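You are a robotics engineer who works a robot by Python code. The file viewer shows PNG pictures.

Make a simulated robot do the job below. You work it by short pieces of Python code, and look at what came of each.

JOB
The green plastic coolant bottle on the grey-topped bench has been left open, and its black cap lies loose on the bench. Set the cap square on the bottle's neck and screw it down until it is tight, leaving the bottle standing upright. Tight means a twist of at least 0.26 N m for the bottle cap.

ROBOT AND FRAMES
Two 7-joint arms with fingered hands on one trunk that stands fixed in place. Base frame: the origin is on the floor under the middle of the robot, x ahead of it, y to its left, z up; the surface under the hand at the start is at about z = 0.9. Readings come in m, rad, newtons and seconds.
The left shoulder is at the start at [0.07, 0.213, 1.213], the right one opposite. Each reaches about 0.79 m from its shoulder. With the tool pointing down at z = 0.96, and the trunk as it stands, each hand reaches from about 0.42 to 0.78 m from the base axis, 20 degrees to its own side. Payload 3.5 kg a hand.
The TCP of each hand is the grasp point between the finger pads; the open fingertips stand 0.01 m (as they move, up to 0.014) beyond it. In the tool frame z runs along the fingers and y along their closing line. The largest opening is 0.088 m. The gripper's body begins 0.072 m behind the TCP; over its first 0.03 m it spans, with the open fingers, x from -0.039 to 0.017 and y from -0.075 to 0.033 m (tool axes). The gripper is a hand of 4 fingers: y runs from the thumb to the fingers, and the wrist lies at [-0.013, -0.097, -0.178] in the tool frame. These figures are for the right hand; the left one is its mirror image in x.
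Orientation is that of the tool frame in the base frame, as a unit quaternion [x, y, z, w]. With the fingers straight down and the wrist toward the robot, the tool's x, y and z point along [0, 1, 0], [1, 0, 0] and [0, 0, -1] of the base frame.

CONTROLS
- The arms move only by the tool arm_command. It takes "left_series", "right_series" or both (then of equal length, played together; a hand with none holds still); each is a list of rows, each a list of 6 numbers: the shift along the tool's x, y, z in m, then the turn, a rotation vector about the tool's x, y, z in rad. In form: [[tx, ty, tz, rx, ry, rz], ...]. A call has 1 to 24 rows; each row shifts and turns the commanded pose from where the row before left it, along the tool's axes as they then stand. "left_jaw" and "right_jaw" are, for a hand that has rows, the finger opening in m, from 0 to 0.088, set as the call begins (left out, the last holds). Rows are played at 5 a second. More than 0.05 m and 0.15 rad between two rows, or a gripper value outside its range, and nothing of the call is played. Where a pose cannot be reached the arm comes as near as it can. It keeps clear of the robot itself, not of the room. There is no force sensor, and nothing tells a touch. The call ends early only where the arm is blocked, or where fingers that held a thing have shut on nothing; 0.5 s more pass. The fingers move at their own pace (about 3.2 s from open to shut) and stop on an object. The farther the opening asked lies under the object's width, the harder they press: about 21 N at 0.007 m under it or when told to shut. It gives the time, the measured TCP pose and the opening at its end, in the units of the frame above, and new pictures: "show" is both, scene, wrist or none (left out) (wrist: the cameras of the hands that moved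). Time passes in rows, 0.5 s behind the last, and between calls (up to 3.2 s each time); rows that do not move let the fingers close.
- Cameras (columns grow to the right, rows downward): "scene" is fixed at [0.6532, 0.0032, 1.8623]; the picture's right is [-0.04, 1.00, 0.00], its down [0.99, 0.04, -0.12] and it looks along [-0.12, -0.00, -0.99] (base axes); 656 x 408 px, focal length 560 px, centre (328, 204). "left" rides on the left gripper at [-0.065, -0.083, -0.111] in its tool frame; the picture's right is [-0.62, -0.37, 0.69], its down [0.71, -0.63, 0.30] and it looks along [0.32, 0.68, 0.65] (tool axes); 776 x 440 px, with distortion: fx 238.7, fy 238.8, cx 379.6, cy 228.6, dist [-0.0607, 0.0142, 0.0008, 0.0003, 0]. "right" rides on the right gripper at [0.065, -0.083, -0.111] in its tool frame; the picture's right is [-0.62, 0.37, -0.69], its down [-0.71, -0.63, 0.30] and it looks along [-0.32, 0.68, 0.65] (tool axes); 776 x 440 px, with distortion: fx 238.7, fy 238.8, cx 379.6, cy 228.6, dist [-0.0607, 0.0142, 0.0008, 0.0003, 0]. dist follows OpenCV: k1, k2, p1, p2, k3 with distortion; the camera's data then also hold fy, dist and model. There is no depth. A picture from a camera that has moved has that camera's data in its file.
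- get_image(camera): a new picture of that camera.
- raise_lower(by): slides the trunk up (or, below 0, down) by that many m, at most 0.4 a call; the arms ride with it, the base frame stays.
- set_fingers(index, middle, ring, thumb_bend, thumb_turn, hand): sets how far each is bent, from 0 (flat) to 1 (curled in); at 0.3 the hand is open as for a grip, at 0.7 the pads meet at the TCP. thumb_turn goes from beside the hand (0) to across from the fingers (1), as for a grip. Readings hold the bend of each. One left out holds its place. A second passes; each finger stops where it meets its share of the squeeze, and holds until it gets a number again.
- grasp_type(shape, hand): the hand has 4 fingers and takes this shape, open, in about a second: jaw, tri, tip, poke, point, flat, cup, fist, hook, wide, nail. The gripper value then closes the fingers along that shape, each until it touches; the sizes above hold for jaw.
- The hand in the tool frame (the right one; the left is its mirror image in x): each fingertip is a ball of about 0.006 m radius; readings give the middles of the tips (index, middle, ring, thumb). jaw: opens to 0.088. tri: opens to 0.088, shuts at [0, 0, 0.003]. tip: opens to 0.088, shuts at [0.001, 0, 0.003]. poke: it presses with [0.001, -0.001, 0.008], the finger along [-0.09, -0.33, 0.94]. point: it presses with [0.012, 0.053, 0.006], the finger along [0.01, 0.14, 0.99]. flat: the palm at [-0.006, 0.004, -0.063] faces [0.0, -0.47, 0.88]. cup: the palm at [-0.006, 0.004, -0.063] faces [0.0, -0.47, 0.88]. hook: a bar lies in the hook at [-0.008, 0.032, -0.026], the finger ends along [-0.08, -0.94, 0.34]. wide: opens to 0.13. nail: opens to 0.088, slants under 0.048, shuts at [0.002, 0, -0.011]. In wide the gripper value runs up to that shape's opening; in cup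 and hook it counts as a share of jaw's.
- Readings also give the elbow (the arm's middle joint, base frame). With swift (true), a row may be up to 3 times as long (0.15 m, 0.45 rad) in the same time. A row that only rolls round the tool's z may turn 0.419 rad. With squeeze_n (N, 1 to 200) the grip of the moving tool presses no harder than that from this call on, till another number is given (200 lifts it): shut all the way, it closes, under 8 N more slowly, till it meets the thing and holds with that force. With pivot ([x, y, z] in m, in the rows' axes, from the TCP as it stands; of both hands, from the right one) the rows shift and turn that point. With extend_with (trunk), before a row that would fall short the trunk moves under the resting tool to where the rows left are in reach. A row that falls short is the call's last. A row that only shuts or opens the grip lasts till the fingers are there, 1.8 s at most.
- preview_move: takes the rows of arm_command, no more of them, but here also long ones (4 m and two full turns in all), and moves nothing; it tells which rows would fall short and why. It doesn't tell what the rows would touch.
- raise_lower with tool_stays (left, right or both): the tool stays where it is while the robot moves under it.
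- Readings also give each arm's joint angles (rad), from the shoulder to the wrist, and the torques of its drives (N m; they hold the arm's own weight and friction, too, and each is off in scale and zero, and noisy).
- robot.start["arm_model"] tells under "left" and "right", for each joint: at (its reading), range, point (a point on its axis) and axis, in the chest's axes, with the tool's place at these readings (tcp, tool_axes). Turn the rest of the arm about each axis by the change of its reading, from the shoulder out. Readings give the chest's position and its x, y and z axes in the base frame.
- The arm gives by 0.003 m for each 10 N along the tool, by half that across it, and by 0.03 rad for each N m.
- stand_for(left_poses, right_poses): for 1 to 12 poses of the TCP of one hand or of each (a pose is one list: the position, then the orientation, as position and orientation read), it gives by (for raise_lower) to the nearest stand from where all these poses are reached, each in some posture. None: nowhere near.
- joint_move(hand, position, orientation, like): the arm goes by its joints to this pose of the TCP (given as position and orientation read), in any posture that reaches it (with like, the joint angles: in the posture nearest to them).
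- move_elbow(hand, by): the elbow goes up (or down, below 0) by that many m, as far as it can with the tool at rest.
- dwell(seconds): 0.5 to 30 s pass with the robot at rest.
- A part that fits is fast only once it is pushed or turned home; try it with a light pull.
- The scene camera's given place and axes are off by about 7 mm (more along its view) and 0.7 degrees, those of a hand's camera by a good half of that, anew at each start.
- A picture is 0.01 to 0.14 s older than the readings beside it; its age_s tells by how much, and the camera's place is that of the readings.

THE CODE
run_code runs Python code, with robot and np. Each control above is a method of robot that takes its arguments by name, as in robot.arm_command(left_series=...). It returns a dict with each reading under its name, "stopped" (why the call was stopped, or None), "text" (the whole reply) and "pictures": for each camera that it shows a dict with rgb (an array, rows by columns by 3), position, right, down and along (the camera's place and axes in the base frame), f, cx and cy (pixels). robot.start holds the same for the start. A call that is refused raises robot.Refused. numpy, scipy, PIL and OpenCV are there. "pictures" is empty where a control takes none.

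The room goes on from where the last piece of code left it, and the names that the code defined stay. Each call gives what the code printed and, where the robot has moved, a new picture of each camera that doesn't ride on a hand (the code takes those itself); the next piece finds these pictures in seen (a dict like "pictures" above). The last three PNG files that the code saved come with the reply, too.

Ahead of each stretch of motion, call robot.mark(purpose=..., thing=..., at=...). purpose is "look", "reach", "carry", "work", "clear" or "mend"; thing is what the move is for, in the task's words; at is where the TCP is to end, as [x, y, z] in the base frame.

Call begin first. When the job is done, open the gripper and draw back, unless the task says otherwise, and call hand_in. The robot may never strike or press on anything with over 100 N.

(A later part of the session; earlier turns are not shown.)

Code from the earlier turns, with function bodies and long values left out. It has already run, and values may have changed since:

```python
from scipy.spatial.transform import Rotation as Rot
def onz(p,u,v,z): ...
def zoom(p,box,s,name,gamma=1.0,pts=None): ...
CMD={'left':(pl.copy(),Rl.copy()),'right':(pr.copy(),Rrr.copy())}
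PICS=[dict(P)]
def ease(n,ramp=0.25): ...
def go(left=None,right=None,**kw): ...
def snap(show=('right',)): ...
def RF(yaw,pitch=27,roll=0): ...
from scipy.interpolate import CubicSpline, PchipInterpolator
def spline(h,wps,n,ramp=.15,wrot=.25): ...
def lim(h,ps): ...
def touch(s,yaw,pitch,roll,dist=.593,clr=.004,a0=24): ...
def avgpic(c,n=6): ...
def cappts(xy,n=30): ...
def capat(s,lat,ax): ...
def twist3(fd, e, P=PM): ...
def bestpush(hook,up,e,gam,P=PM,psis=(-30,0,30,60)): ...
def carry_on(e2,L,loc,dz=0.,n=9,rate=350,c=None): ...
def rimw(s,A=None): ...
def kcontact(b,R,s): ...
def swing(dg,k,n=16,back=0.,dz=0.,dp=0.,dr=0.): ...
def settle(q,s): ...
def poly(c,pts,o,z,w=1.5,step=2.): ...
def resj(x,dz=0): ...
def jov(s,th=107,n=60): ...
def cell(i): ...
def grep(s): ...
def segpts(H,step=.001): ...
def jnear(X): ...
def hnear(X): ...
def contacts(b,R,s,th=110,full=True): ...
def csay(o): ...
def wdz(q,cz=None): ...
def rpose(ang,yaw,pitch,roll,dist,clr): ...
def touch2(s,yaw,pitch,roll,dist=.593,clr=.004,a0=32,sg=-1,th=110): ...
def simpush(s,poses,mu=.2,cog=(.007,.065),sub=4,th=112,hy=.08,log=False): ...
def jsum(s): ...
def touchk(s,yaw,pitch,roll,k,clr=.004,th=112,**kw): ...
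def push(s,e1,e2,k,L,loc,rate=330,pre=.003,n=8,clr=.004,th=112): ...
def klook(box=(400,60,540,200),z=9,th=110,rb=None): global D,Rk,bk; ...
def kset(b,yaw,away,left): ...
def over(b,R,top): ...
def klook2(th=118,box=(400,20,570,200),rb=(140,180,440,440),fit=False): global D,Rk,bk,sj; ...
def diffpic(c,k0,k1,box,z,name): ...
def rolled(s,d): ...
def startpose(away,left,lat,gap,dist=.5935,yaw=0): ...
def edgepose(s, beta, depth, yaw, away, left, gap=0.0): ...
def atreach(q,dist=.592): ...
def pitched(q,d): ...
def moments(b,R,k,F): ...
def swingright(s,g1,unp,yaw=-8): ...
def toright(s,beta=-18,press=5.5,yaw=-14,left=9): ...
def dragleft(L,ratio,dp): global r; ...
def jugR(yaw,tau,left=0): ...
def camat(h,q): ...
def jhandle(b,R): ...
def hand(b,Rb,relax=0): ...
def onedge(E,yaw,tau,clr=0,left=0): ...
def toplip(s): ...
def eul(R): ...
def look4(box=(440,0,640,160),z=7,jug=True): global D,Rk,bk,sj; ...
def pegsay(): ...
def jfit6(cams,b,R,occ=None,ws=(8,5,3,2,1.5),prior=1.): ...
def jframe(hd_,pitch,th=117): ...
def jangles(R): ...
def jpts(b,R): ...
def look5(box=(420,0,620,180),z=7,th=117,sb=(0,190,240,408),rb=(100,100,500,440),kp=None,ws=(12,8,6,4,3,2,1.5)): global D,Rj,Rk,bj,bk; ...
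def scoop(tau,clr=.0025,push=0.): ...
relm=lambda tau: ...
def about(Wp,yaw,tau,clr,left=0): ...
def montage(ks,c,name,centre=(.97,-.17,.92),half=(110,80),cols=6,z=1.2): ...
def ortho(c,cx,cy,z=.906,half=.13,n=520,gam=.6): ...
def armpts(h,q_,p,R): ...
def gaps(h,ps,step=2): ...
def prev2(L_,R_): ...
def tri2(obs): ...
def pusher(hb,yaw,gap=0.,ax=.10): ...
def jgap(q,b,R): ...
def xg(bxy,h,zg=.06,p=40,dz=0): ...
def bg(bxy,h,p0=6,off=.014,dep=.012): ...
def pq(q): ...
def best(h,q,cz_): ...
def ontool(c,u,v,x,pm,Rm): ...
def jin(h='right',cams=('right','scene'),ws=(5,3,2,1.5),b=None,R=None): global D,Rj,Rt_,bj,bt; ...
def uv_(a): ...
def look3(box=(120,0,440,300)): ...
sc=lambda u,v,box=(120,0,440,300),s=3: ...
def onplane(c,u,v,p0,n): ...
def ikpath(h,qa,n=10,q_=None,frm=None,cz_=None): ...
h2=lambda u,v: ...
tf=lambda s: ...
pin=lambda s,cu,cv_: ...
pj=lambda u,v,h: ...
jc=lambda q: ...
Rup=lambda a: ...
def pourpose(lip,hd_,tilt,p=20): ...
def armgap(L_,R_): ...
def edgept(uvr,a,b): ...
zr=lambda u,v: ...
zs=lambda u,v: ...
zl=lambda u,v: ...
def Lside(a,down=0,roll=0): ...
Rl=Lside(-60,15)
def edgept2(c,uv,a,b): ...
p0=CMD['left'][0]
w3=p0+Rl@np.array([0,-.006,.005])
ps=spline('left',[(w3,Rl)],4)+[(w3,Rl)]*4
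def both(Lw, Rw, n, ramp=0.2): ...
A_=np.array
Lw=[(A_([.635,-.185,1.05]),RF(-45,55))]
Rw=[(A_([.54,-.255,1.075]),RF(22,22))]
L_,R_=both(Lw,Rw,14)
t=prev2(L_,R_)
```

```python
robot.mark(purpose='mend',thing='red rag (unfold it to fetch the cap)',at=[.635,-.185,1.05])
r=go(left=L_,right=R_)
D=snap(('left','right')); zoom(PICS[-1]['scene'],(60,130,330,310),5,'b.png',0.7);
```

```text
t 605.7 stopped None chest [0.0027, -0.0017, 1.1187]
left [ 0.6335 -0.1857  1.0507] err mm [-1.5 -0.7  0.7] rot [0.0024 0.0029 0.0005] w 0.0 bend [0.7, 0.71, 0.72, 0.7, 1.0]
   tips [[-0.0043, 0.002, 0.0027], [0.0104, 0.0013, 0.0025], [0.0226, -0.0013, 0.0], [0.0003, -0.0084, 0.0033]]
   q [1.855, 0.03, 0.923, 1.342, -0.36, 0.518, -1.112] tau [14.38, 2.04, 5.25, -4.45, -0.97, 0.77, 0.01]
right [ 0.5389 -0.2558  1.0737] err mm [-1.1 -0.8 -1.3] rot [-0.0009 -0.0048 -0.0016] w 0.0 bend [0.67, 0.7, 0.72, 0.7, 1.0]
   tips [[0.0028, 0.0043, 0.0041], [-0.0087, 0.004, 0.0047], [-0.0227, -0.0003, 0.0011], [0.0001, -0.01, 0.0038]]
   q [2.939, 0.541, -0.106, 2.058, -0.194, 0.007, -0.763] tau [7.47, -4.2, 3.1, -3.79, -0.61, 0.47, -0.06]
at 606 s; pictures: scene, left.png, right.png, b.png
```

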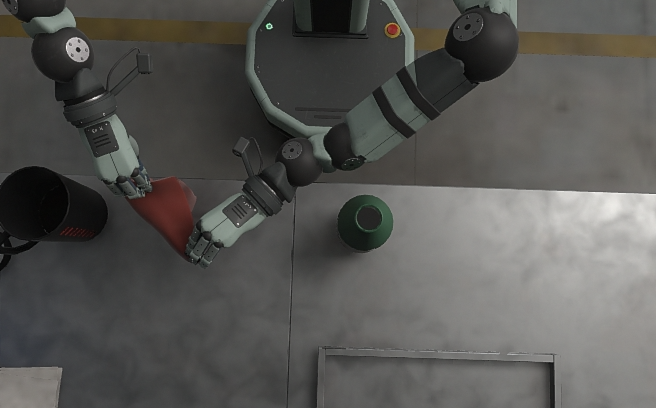

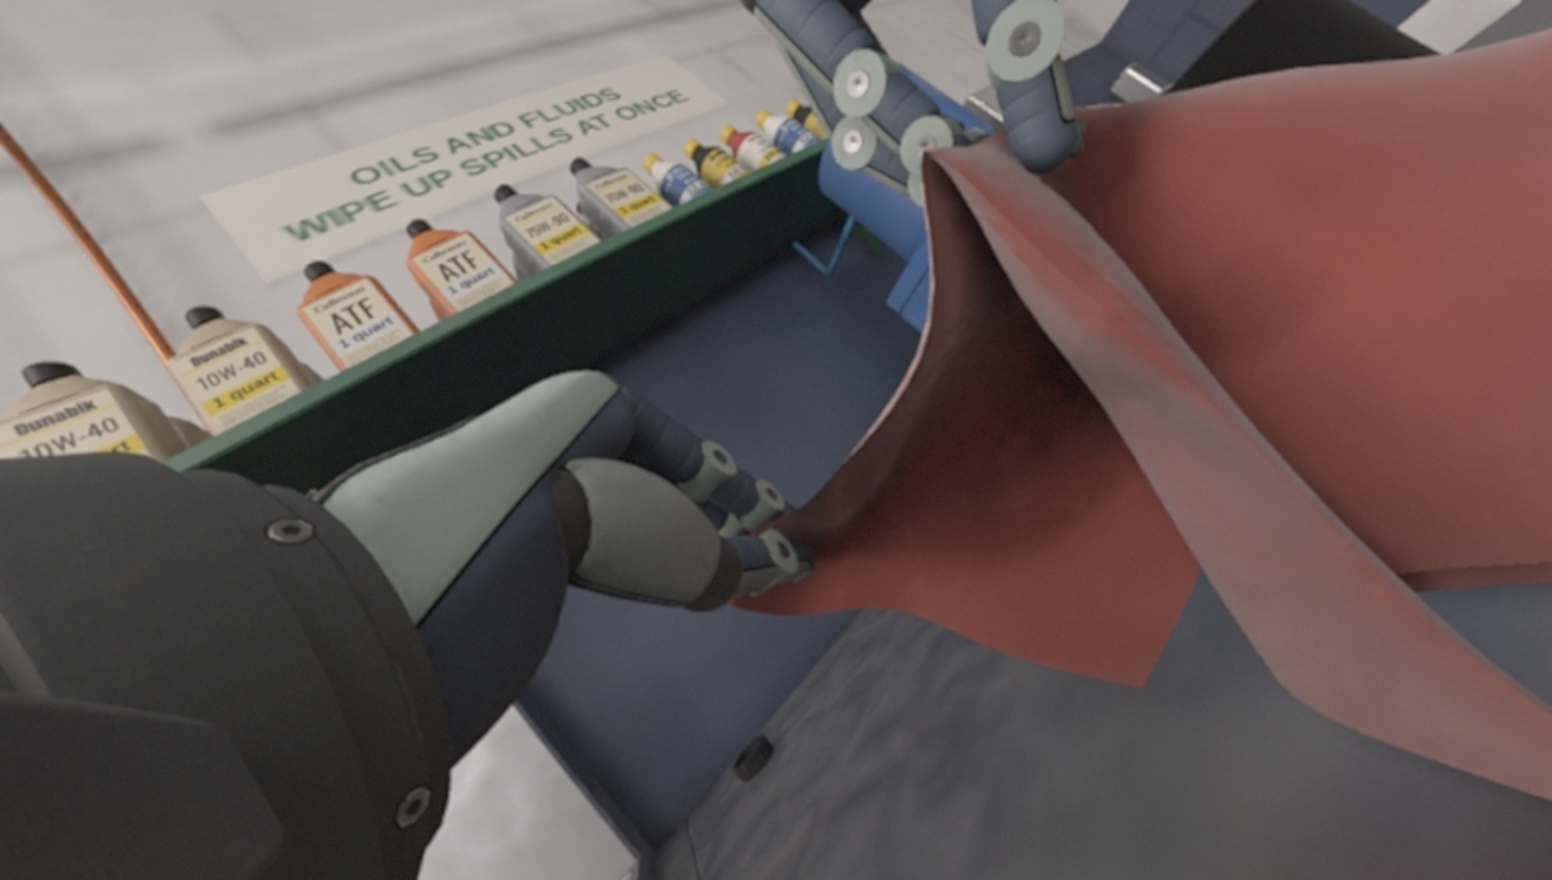

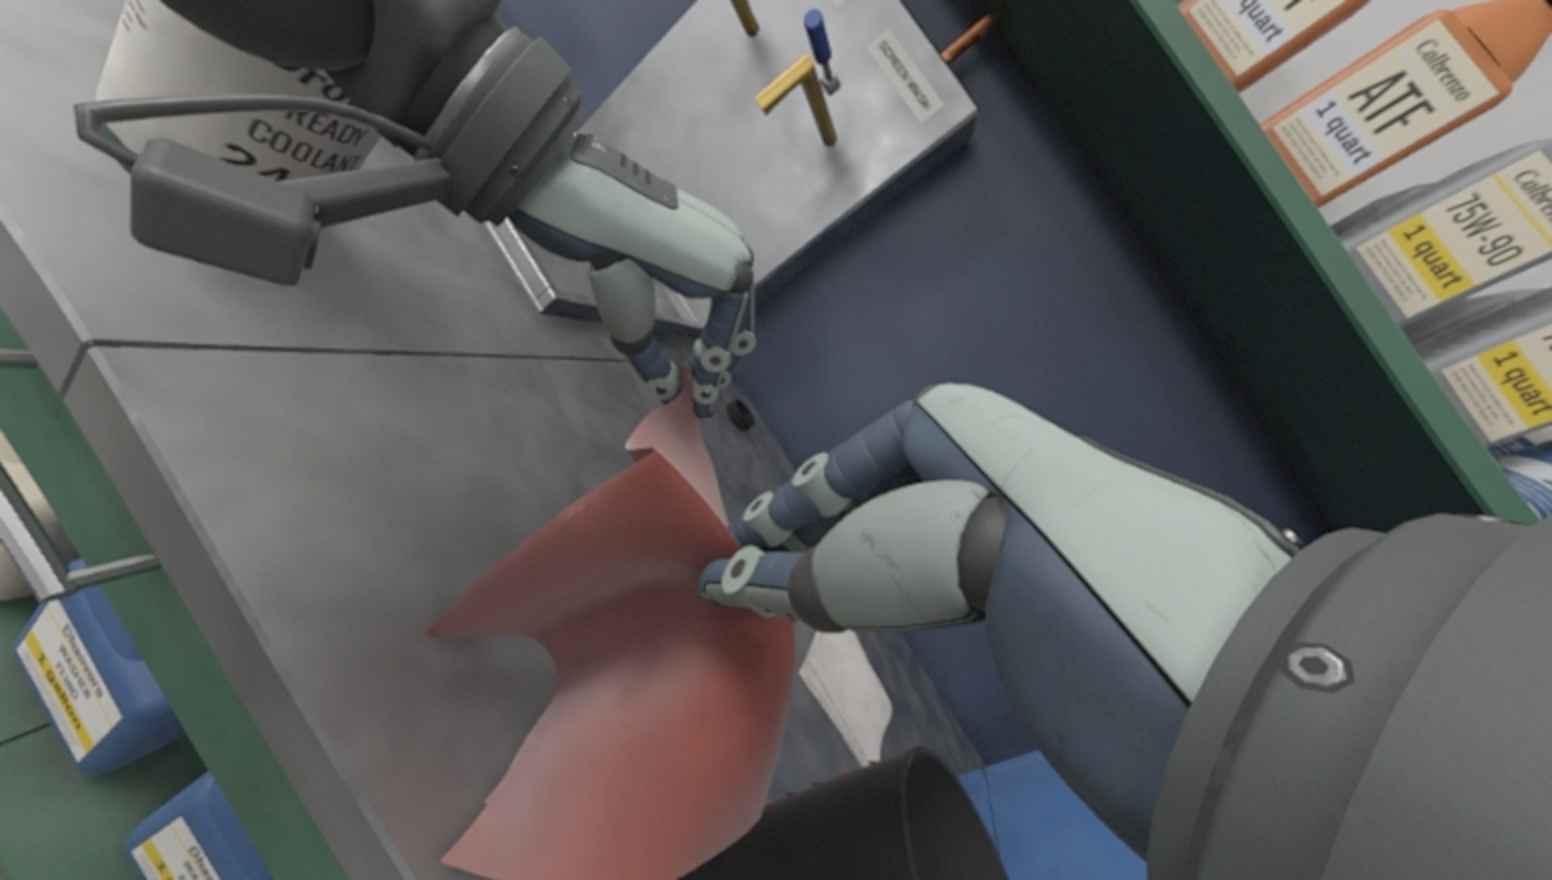

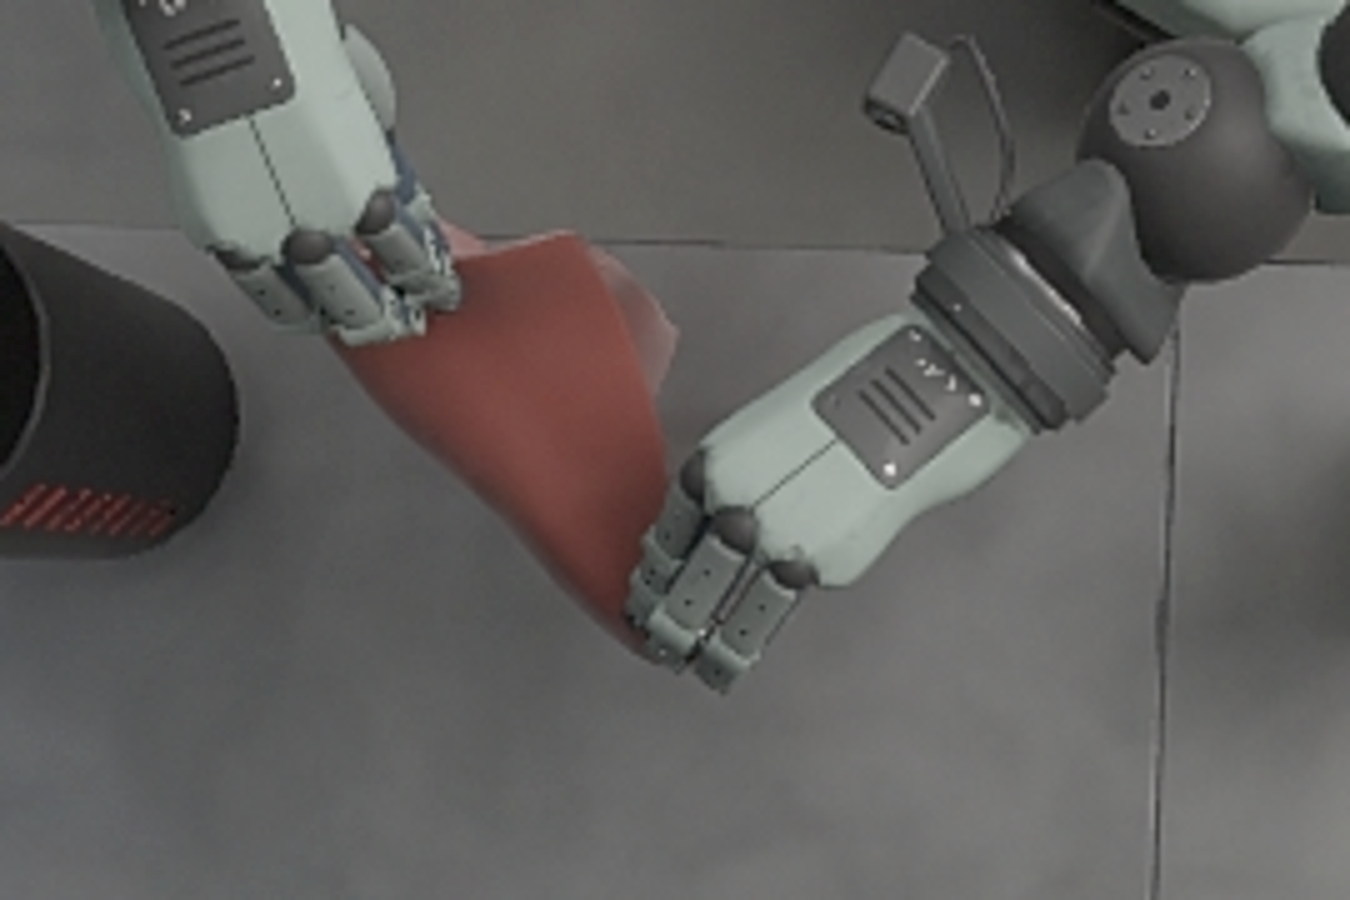

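```python
print('C',tri2([(D['left'],h2(930,152)),(D['right'],h2(653,453)),(D['scene'],(176,177))]))
print('Acorner?',tri2([(D['right'],h2(428,634)),(D['scene'],(60+680/5,130+330/5))]))
print('Bfree?',tri2([(D['left'],h2(1143,686)),(D['right'],h2(487,803))]))
print('Bfree??',tri2([(D['left'],h2(1143,686)),(D['right'],h2(443,860))]))
for z in (.9,.92,.94,.96,.98): print(z,'Bfree',onz(D['left'],*h2(1143,686),z),'Afree',onz(D['right'],*h2(443,860),z),'nick',onz(D['right'],*h2(487,803),z),'Ac',onz(D['right'],*h2(428,634),z))
zoom(PICS[-1]['left'],(320,200,500,330),8,'a.png',0.7); zoom(PICS[-1]['right'],(190,160,430,440),4,'c.png',0.7);
```

```text
C (array([ 0.5261, -0.2123,  1.0723]), [np.float64(1.2), np.float64(0.2), np.float64(1.2)])
Acorner? (array([ 0.5356, -0.2153,  0.9282]), [np.float64(0.2), np.float64(0.2)])
Bfree? (array([ 0.5488, -0.2442,  0.9525]), [np.float64(52.2), np.float64(52.2)])
Bfree?? (array([ 0.5162, -0.2297,  0.9823]), [np.float64(59.2), np.float64(59.2)])
0.9 Bfree [ 0.6625 -0.2662  0.9   ] Afree [ 0.5118 -0.2949  0.9   ] nick [ 0.5356 -0.2913  0.9   ] Ac [ 0.5526 -0.2131  0.9   ]
0.92 Bfree [ 0.6376 -0.2474  0.92  ] Afree [ 0.5032 -0.2897  0.92  ] nick [ 0.5251 -0.2865  0.92  ] Ac [ 0.5406 -0.2147  0.92  ]
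0.94 Bfree [ 0.6126 -0.2286  0.94  ] Afree [ 0.4946 -0.2846  0.94  ] nick [ 0.5145 -0.2816  0.94  ] Ac [ 0.5286 -0.2164  0.94  ]
0.96 Bfree [ 0.5876 -0.2098  0.96  ] Afree [ 0.486  -0.2795  0.96  ] nick [ 0.5039 -0.2768  0.96  ] Ac [ 0.5166 -0.218   0.96  ]
0.98 Bfree [ 0.5627 -0.191   0.98  ] Afree [ 0.4774 -0.2743  0.98  ] nick [ 0.4933 -0.272   0.98  ] Ac [ 0.5047 -0.2196  0.98  ]
at 606 s; pictures: a.png, c.png
```

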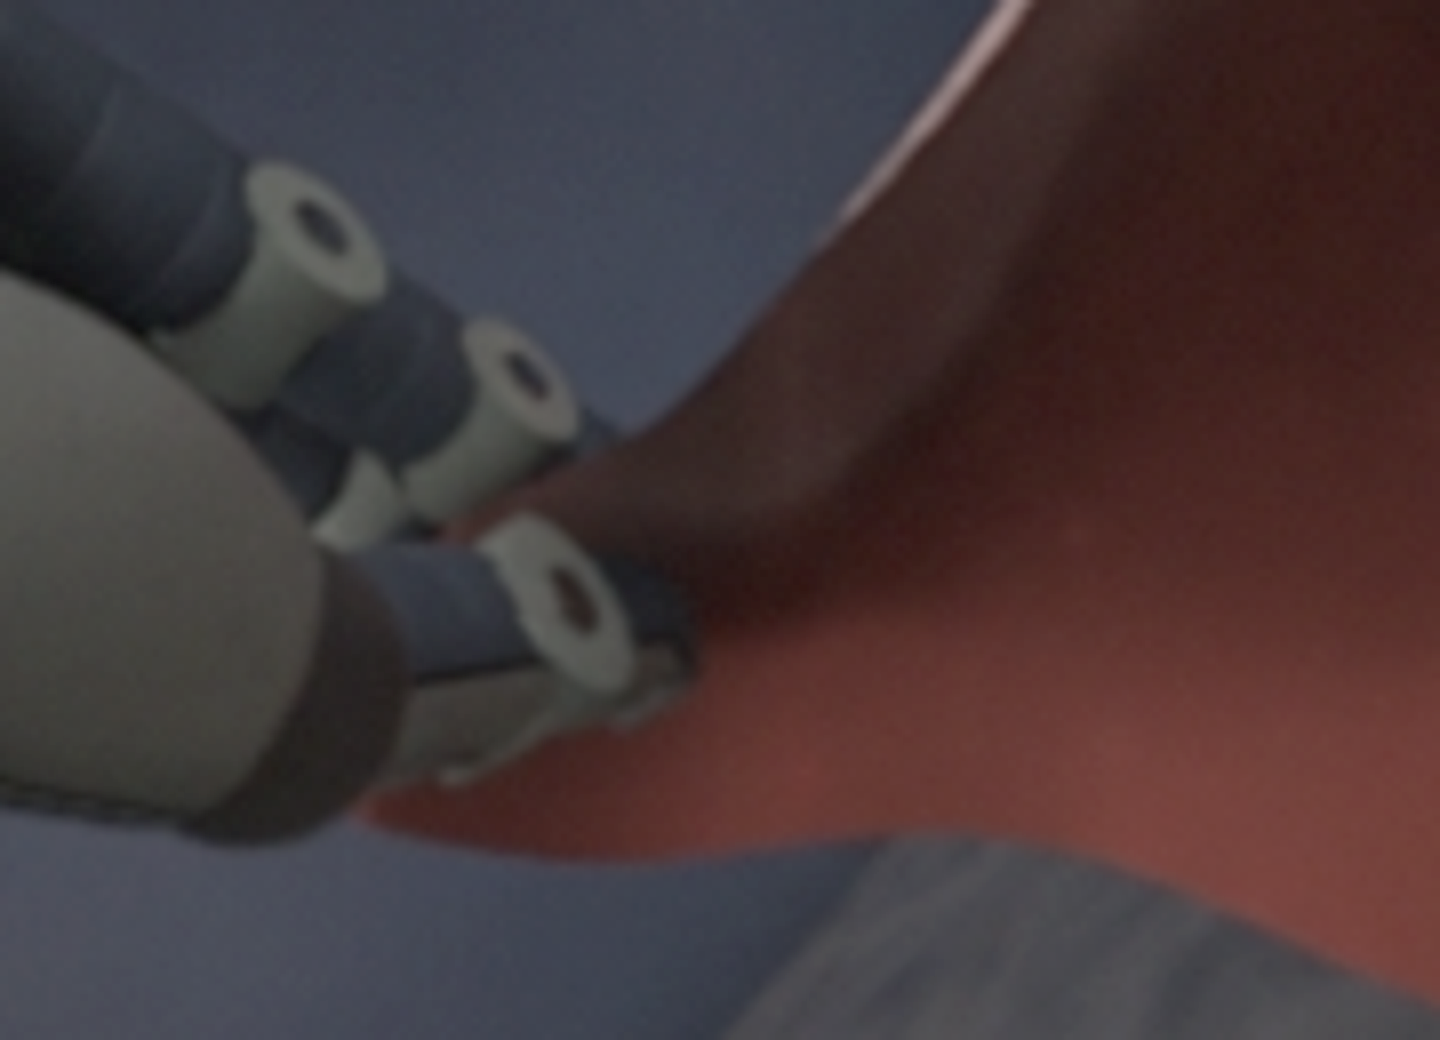

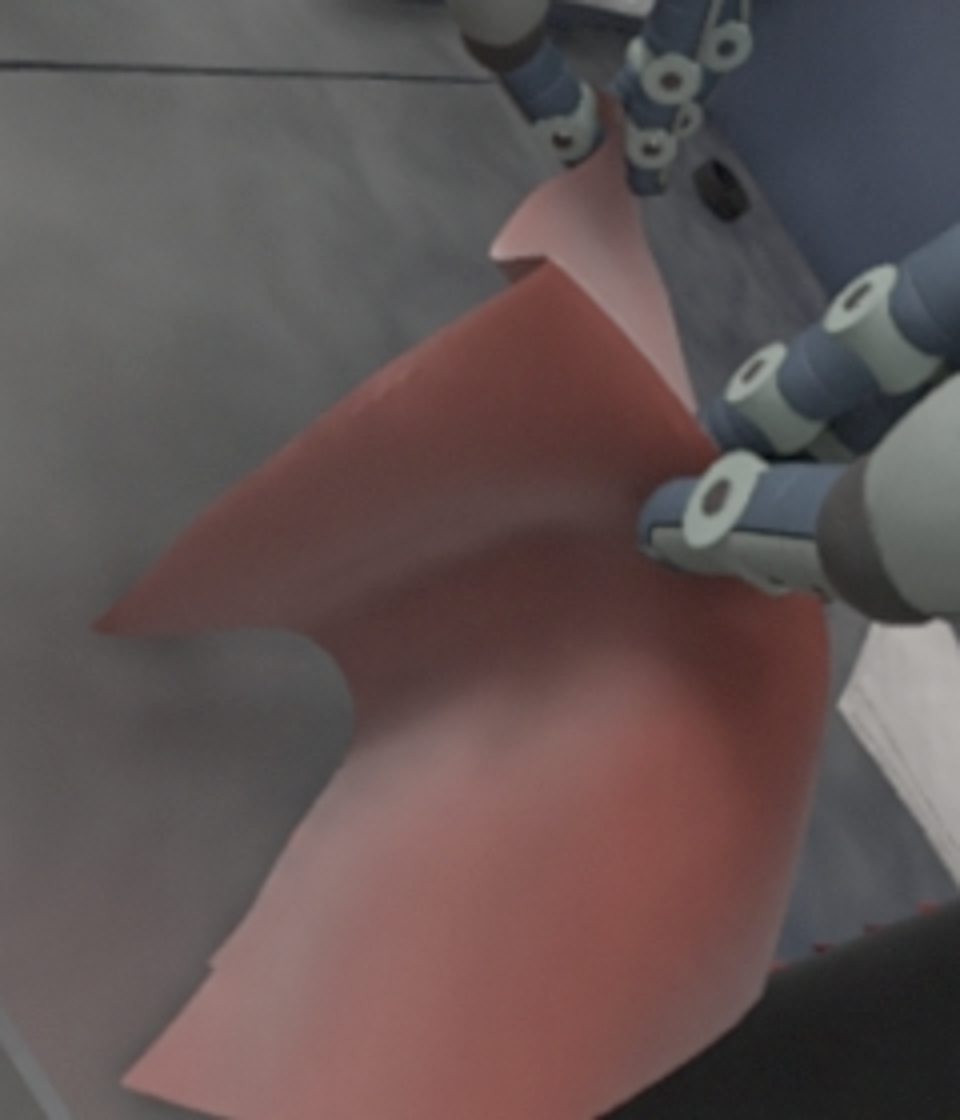

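```python
Lw=[(A_([.595,-.19,1.025]),RF(-45,55)),(A_([.58,-.15,.965]),RF(-47,55)),(A_([.575,-.115,.938]),RF(-48,55))]
Rw=[(A_([.49,-.25,1.05]),RF(18,22)),(A_([.47,-.205,.97]),RF(12,22)),(A_([.465,-.165,.93]),RF(10,25))]
L_,R_=both(Lw,Rw,16)
t=prev2(L_,R_); print(t[:100]); print(' gap',armgap(L_,R_),gaps('left',L_),'|',gaps('right',R_)); print(' dist',np.round([np.linalg.norm(a[0]-b[0]) for a,b in zip(L_,R_)],3),lim('left',L_))
for a,b in zip(L_,R_): print(a[0],b[0])
```

```text
every row is in reach
left fingertips at the last pose, as now bent (base frame): [[0.573, -0.122, 0
 gap 0.036 ('bottle 0.031 black 0.176 table 0.026 ikerr -0.000', array([ 1.71,  0.16,  0.64,  1.58, -0.87,  0.58, -1.44])) | ('bottle 0.196 black 0.095 table 0.063 ikerr -0.000', array([ 2.5 ,  0.08, -0.06,  2.49, -0.44,  1.  , -0.53]))
 dist [0.121 0.121 0.122 0.123 0.123 0.123 0.123 0.123 0.123 0.123 0.123 0.123
 0.122 0.122 0.121 0.121] (np.float64(0.014), np.float64(0.008))
[ 0.6327 -0.1856  1.0491] [ 0.5371 -0.255   1.0742]
[ 0.6258 -0.1872  1.0461] [ 0.5285 -0.2548  1.0717]
[ 0.6148 -0.1889  1.0409] [ 0.5148 -0.254   1.0668]
[ 0.6029 -0.1899  1.0336] [ 0.5001 -0.2523  1.0593]
[ 0.5953 -0.19    1.0256] [ 0.4904 -0.2502  1.0506]
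[ 0.5913 -0.1883  1.0165] [ 0.485  -0.2466  1.04  ]
[ 0.5881 -0.1832  1.0061] [ 0.4806 -0.2405  1.0268]
[ 0.5855 -0.1758  0.995 ] [ 0.4771 -0.2325  1.012 ]
[ 0.5834 -0.167   0.9839] [ 0.4742 -0.2233  0.9966]
[ 0.5816 -0.1578  0.9734] [ 0.4718 -0.2135  0.9819]
[ 0.5798 -0.1491  0.964 ] [ 0.4698 -0.204   0.9686]
[ 0.5781 -0.1401  0.9557] [ 0.468  -0.1937  0.9566]
[ 0.5767 -0.1302  0.9479] [ 0.4664 -0.1824  0.9452]
[ 0.5757 -0.1219  0.9423] [ 0.4655 -0.1729  0.9366]
[ 0.5752 -0.1167  0.9391] [ 0.4651 -0.167   0.9316]
[ 0.575 -0.115  0.938] [ 0.465 -0.165  0.93 ]
at 608 s; pictures: scene
```

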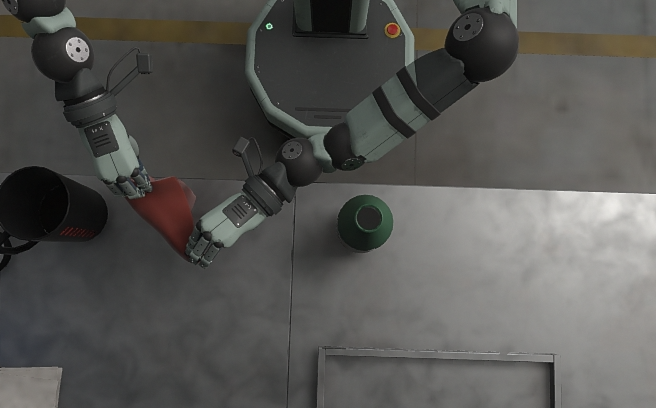

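```python
R_=[(p+[.003*min(1,i/3),0,0],R) for i,(p,R) in enumerate(R_)]
r=go(left=L_[:8],right=R_[:8])
D=snap(('left','right')); zoom(PICS[-1]['scene'],(60,110,330,290),5,'b.png',0.7);
```

```text
t 609.8 stopped None chest [0.0041, -0.0006, 1.1222]
left [ 0.5851 -0.177   0.994 ] err mm [-0.4 -1.2 -1. ] rot [0.0008 0.0069 0.0042] w 0.0 bend [0.7, 0.71, 0.72, 0.7, 1.0]
   tips [[-0.0043, 0.002, 0.0027], [0.0104, 0.0013, 0.0025], [0.0226, -0.0013, 0.0], [0.0003, -0.0084, 0.0033]]
   q [1.785, 0.054, 0.831, 1.529, -0.565, 0.675, -1.285] tau [13.72, 1.8, 5.13, -3.53, -1.08, 0.75, -0.04]
right [ 0.4803 -0.2311  1.009 ] err mm [ 0.2  1.4 -3. ] rot [-0.0071 -0.0022 -0.0066] w 0.0 bend [0.66, 0.7, 0.72, 0.7, 1.0]
   tips [[0.0029, 0.0052, 0.0037], [-0.0087, 0.004, 0.0047], [-0.0227, -0.0003, 0.0011], [0.0001, -0.01, 0.0038]]
   q [2.875, 0.3, -0.29, 2.402, -0.435, 0.433, -0.721] tau [7.7, -2.75, 1.38, -2.36, -0.36, 0.3, 0.04]
at 610 s; pictures: scene, left.png, right.png, b.png
```

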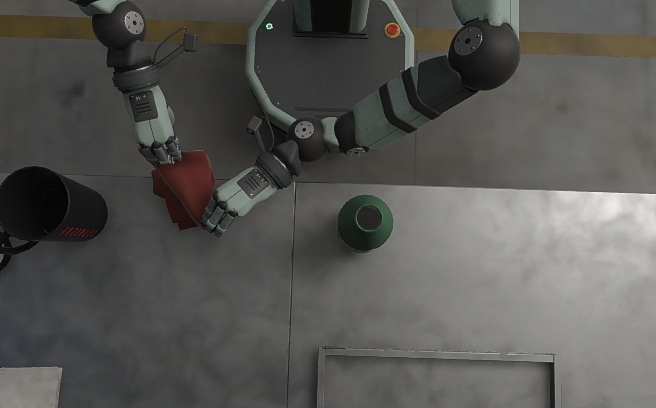

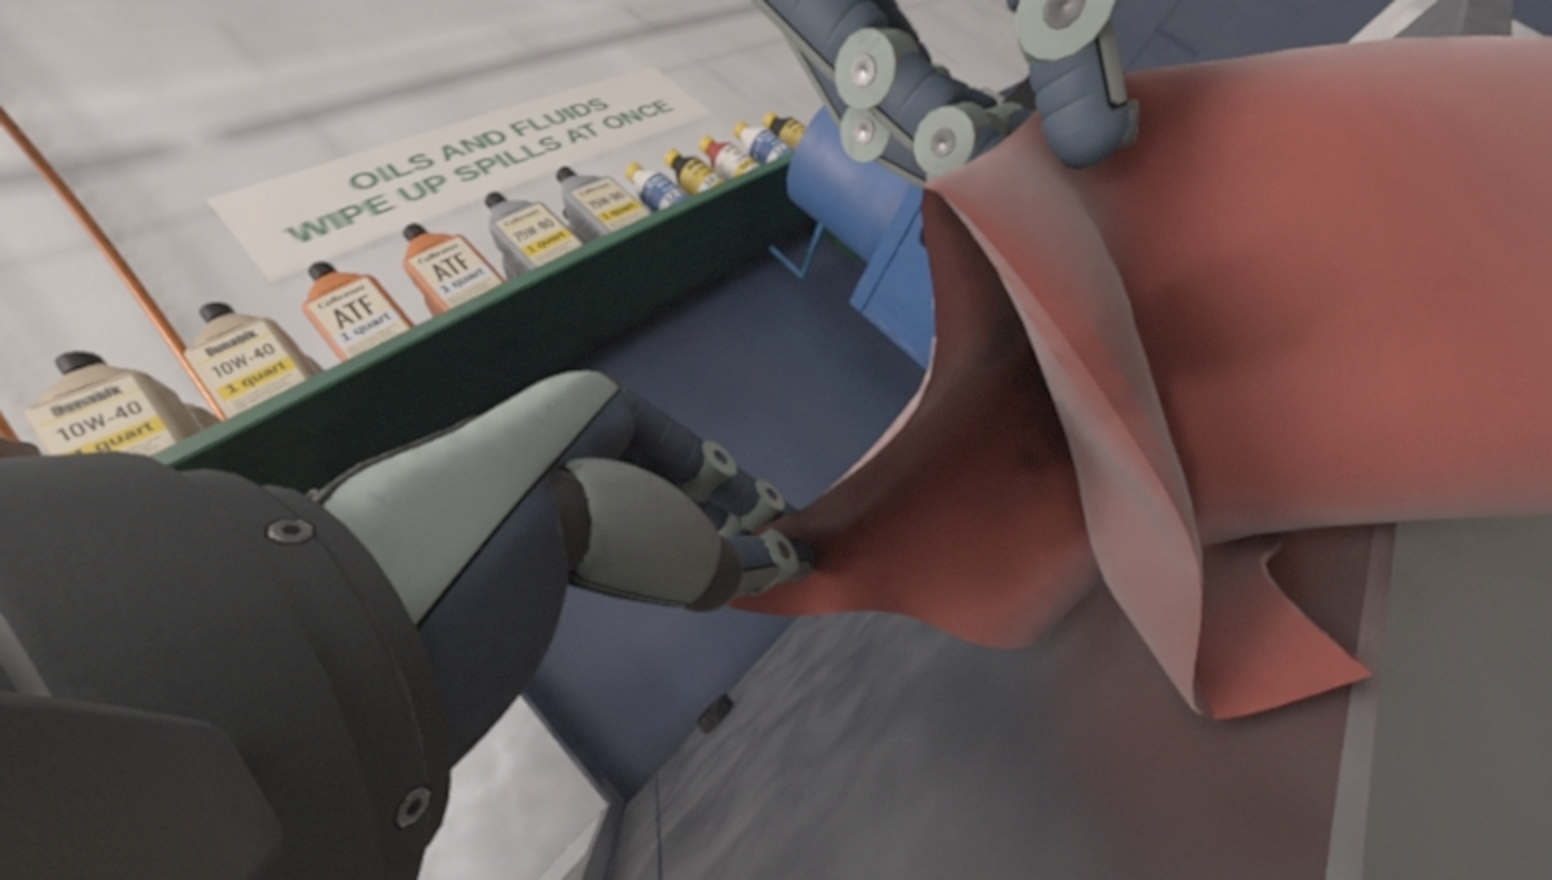

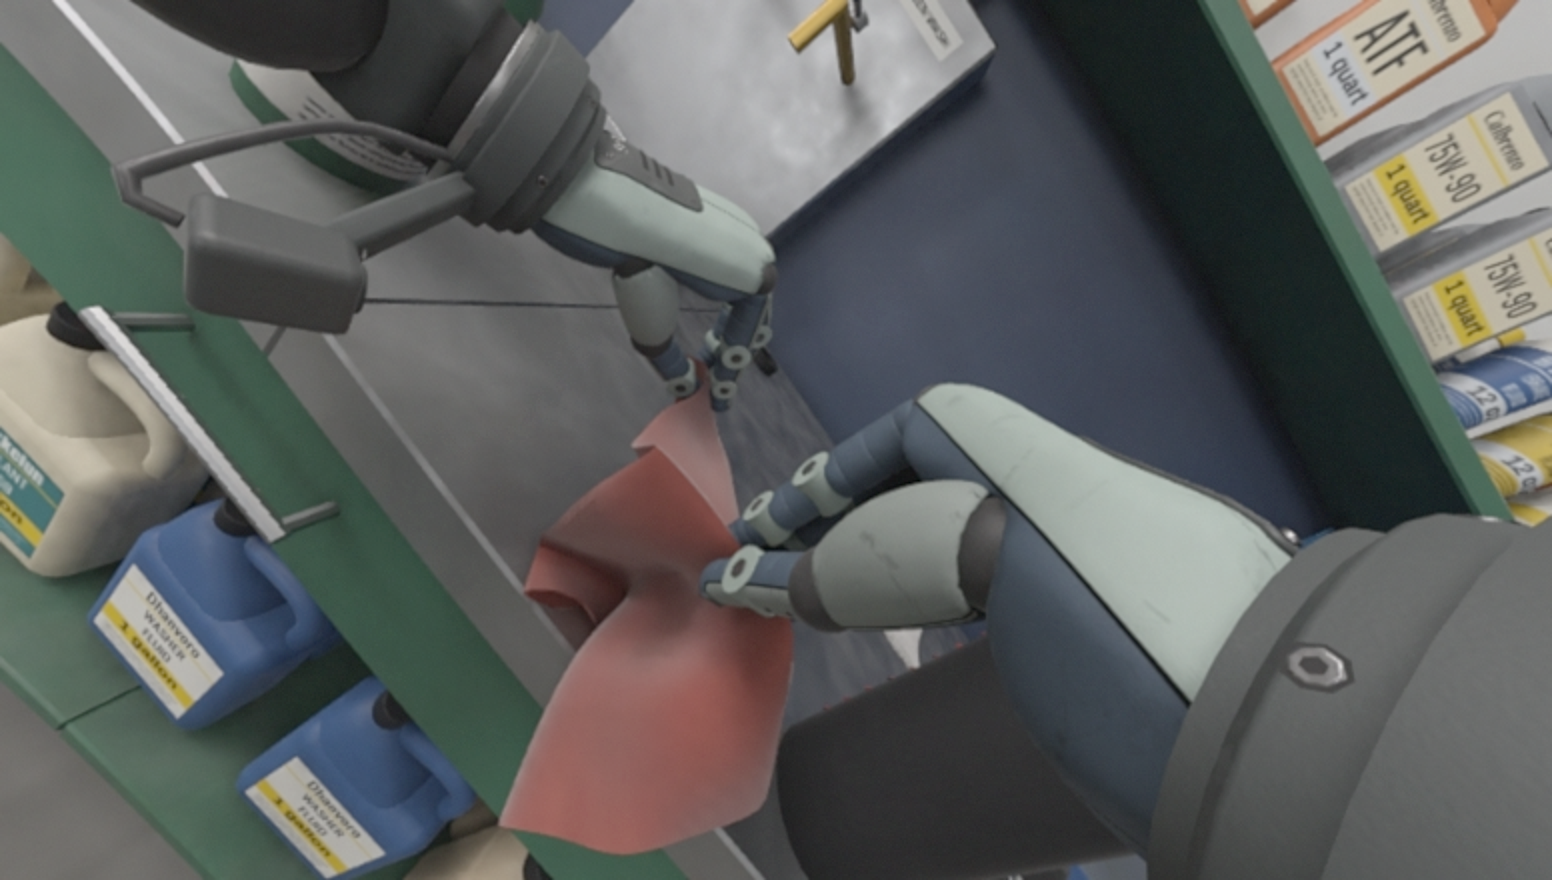

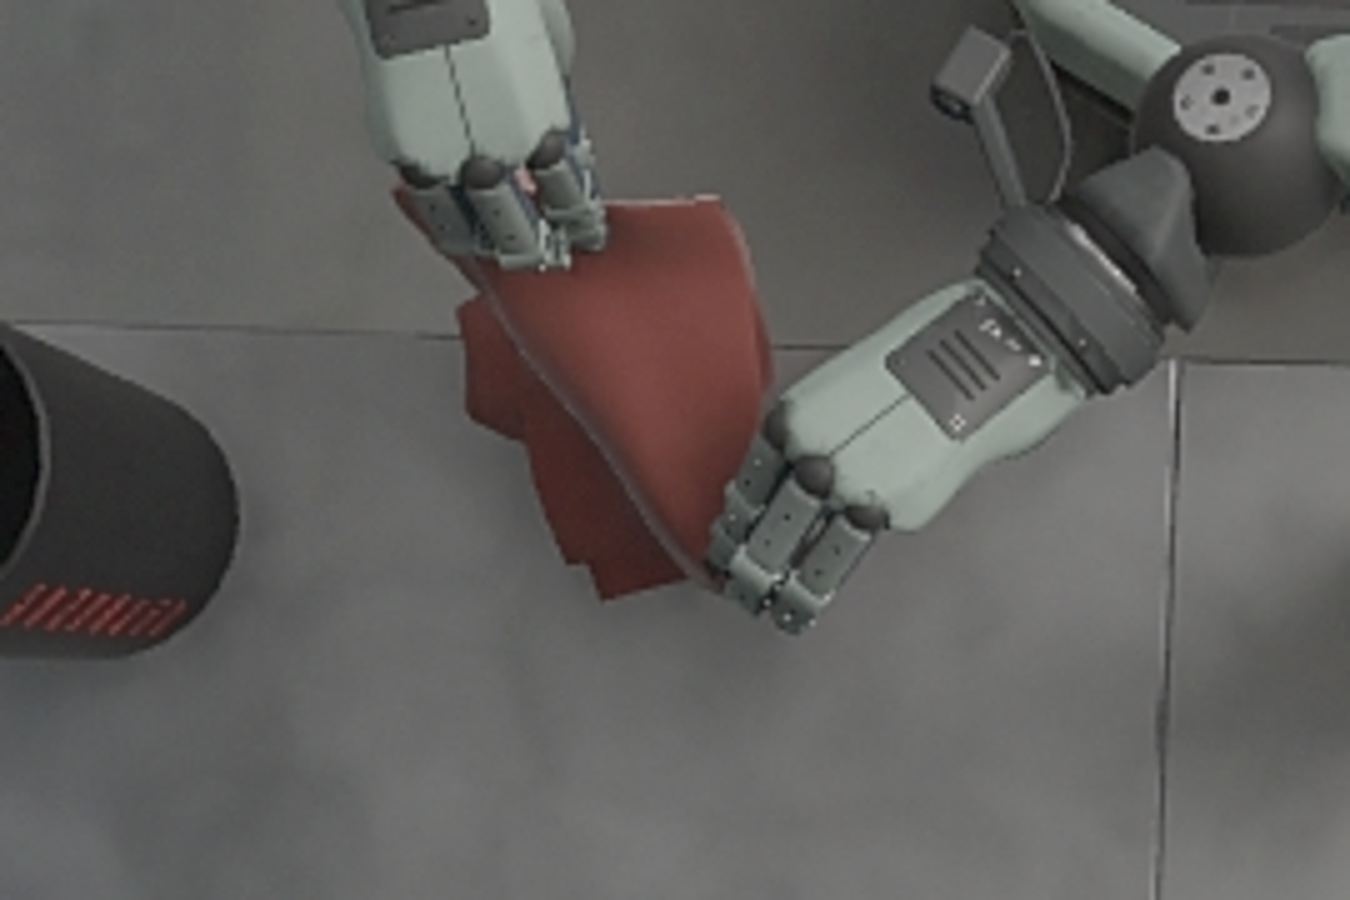

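```python
sb=lambda u,v:(60+u/5,110+v/5)
for nm,s_ in [('s1',(470,415)),('s2',(460,310)),('s3',(395,190)),('s4',(565,562)),('s5',(603,598))]:
    for r_ in [(760,805),(625,853),(503,825),(790,625)]:
        x_,e=tri2([(D['right'],h2(*r_)),(D['scene'],sb(*s_))])
        if e[0]<6: print(nm,r_,x_,e)
print('Ac',tri2([(D['right'],h2(527,593)),(D['left'],h2(1372,675))]))
print('Aknee',tri2([(D['right'],h2(541,543)),(D['left'],h2(1205,715))]))
print('C',tri2([(D['right'],h2(655,448)),(D['left'],h2(928,186))]))
for s_ in [(470,415),(460,310),(565,562),(603,598)]: print(onz(D['scene'],*sb(*s_),.903))
zoom(PICS[-1]['right'],(220,180,430,440),5,'c.png',0.7);zoom(PICS[-1]['scene'],(120,130,240,250),10,'b.png',0.6);
```

```text
s2 (790, 625) [ 0.5077 -0.2718  0.9911] [np.float64(0.4), np.float64(0.4)]
s3 (760, 805) [ 0.4643 -0.3044  0.9649] [np.float64(0.3), np.float64(0.3)]
Ac (array([ 0.496 , -0.2026,  0.9052]), [np.float64(0.0), np.float64(0.0)])
Aknee (array([ 0.5151, -0.1887,  0.9096]), [np.float64(0.6), np.float64(0.6)])
C (array([ 0.4715, -0.1876,  1.01  ]), [np.float64(0.1), np.float64(0.1)])
[ 0.5297 -0.2941  0.903 ]
[ 0.493  -0.3002  0.903 ]
[ 0.5796 -0.2578  0.903 ]
[ 0.5916 -0.2439  0.903 ]
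at 610 s; pictures: c.png, b.png
```

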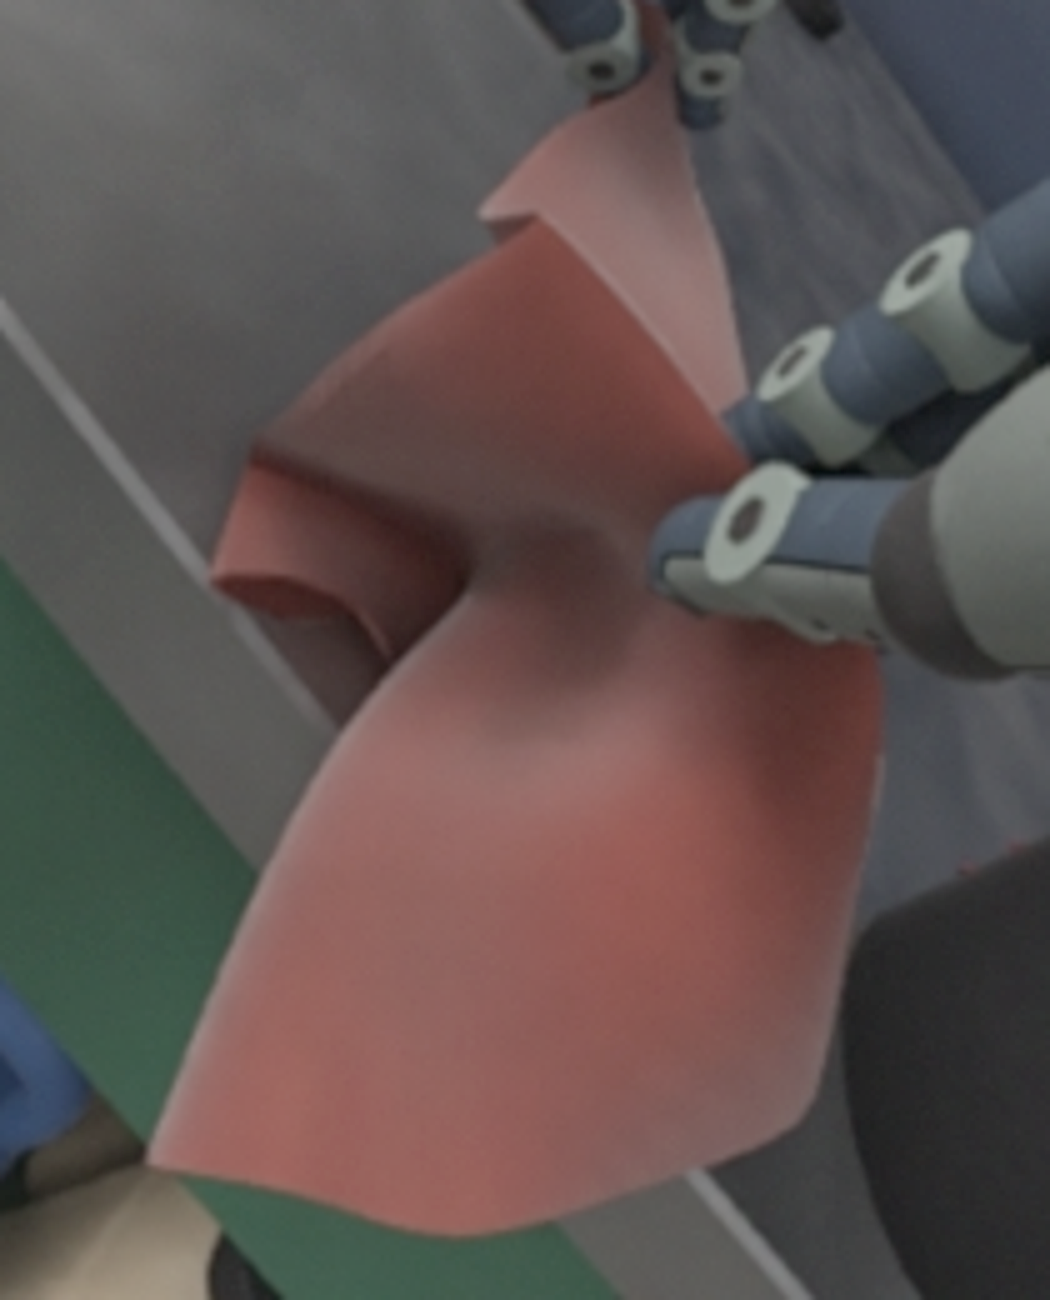

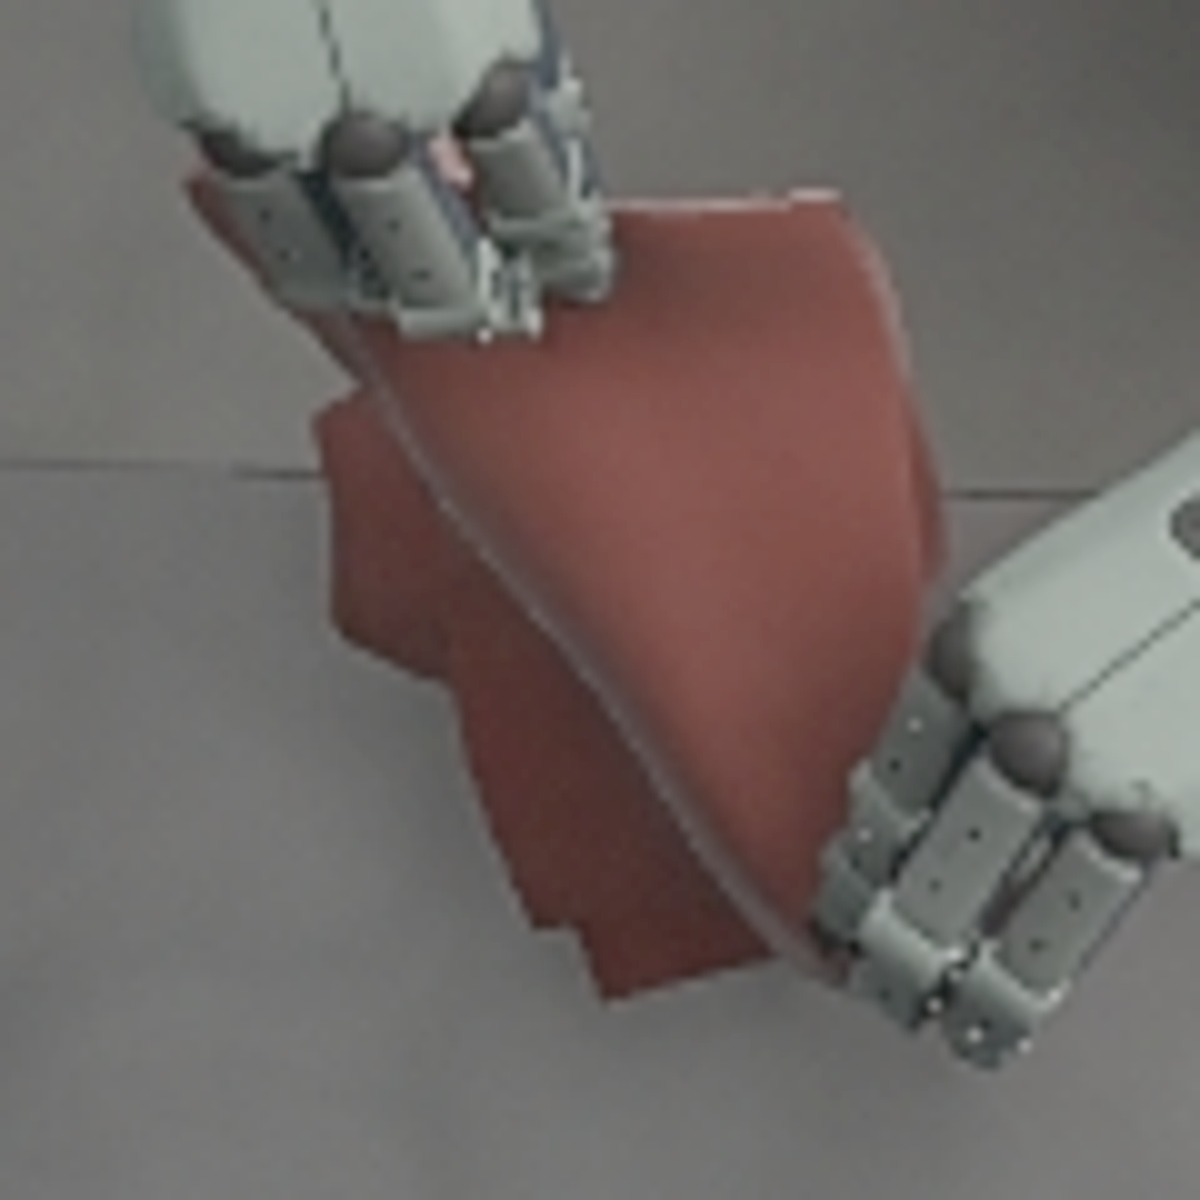

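```python
Lw=[(A_([.562,-.2,1.05]),RF(-45,55))]; Rw=[(A_([.457,-.252,1.075]),RF(15,22))]
L_,R_=both(Lw,Rw,7)
t=prev2(L_,R_); print(t[:30]); g=armgap(L_,R_); print(' gap',g,gaps('left',L_),'|',gaps('right',R_)); print(' dist',np.round([np.linalg.norm(a[0]-b[0]) for a,b in zip(L_,R_)],3),lim('left',L_))
if t.startswith('every') and g>.02:
    r=go(left=L_,right=R_)
    D=snap(('left','right')); zoom(PICS[-1]['scene'],(60,80,330,260),5,'b.png',0.7);
```

```text
every row is in reach
left fin
 gap 0.035 ('bottle 0.054 black 0.170 table 0.086 ikerr -0.000', array([ 1.89,  0.06,  0.98,  1.63, -0.36,  0.75, -1.21])) | ('bottle 0.256 black 0.115 table 0.142 ikerr -0.000', array([ 2.97, -0.06, -0.66,  2.4 , -0.86,  0.18, -0.62]))
 dist [0.121 0.121 0.12  0.12  0.12  0.12  0.12 ] (np.float64(0.011), np.float64(0.002))
t 612.1 stopped None chest [0.0038, -0.0013, 1.1229]
left [ 0.5615 -0.2007  1.049 ] err mm [-0.5 -0.7 -1. ] rot [ 0.0015  0.0005 -0.0031] w 0.0 bend [0.7, 0.71, 0.72, 0.7, 1.0]
   tips [[-0.0043, 0.002, 0.0027], [0.0104, 0.0013, 0.0025], [0.0226, -0.0013, 0.0], [0.0003, -0.0084, 0.0033]]
   q [1.897, 0.051, 0.967, 1.628, -0.37, 0.754, -1.204] tau [13.19, 2.52, 5.66, -3.82, -0.84, 0.62, 0.07]
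right [ 0.4565 -0.2519  1.0741] err mm [-0.5  0.1 -0.9] rot [-0.0004  0.0009 -0.0004] w 0.0 bend [0.66, 0.7, 0.72, 0.7, 1.0]
   tips [[0.0029, 0.0052, 0.0037], [-0.0087, 0.004, 0.0047], [-0.0227, -0.0003, 0.0011], [0.0004, -0.0092, 0.0047]]
   q [2.965, -0.061, -0.656, 2.403, -0.862, 0.19, -0.63] tau [5.91, -0.64, -0.34, -3.48, -0.5, 0.45, -0.03]
at 613 s; pictures: scene, left.png, right.png, b.png
```

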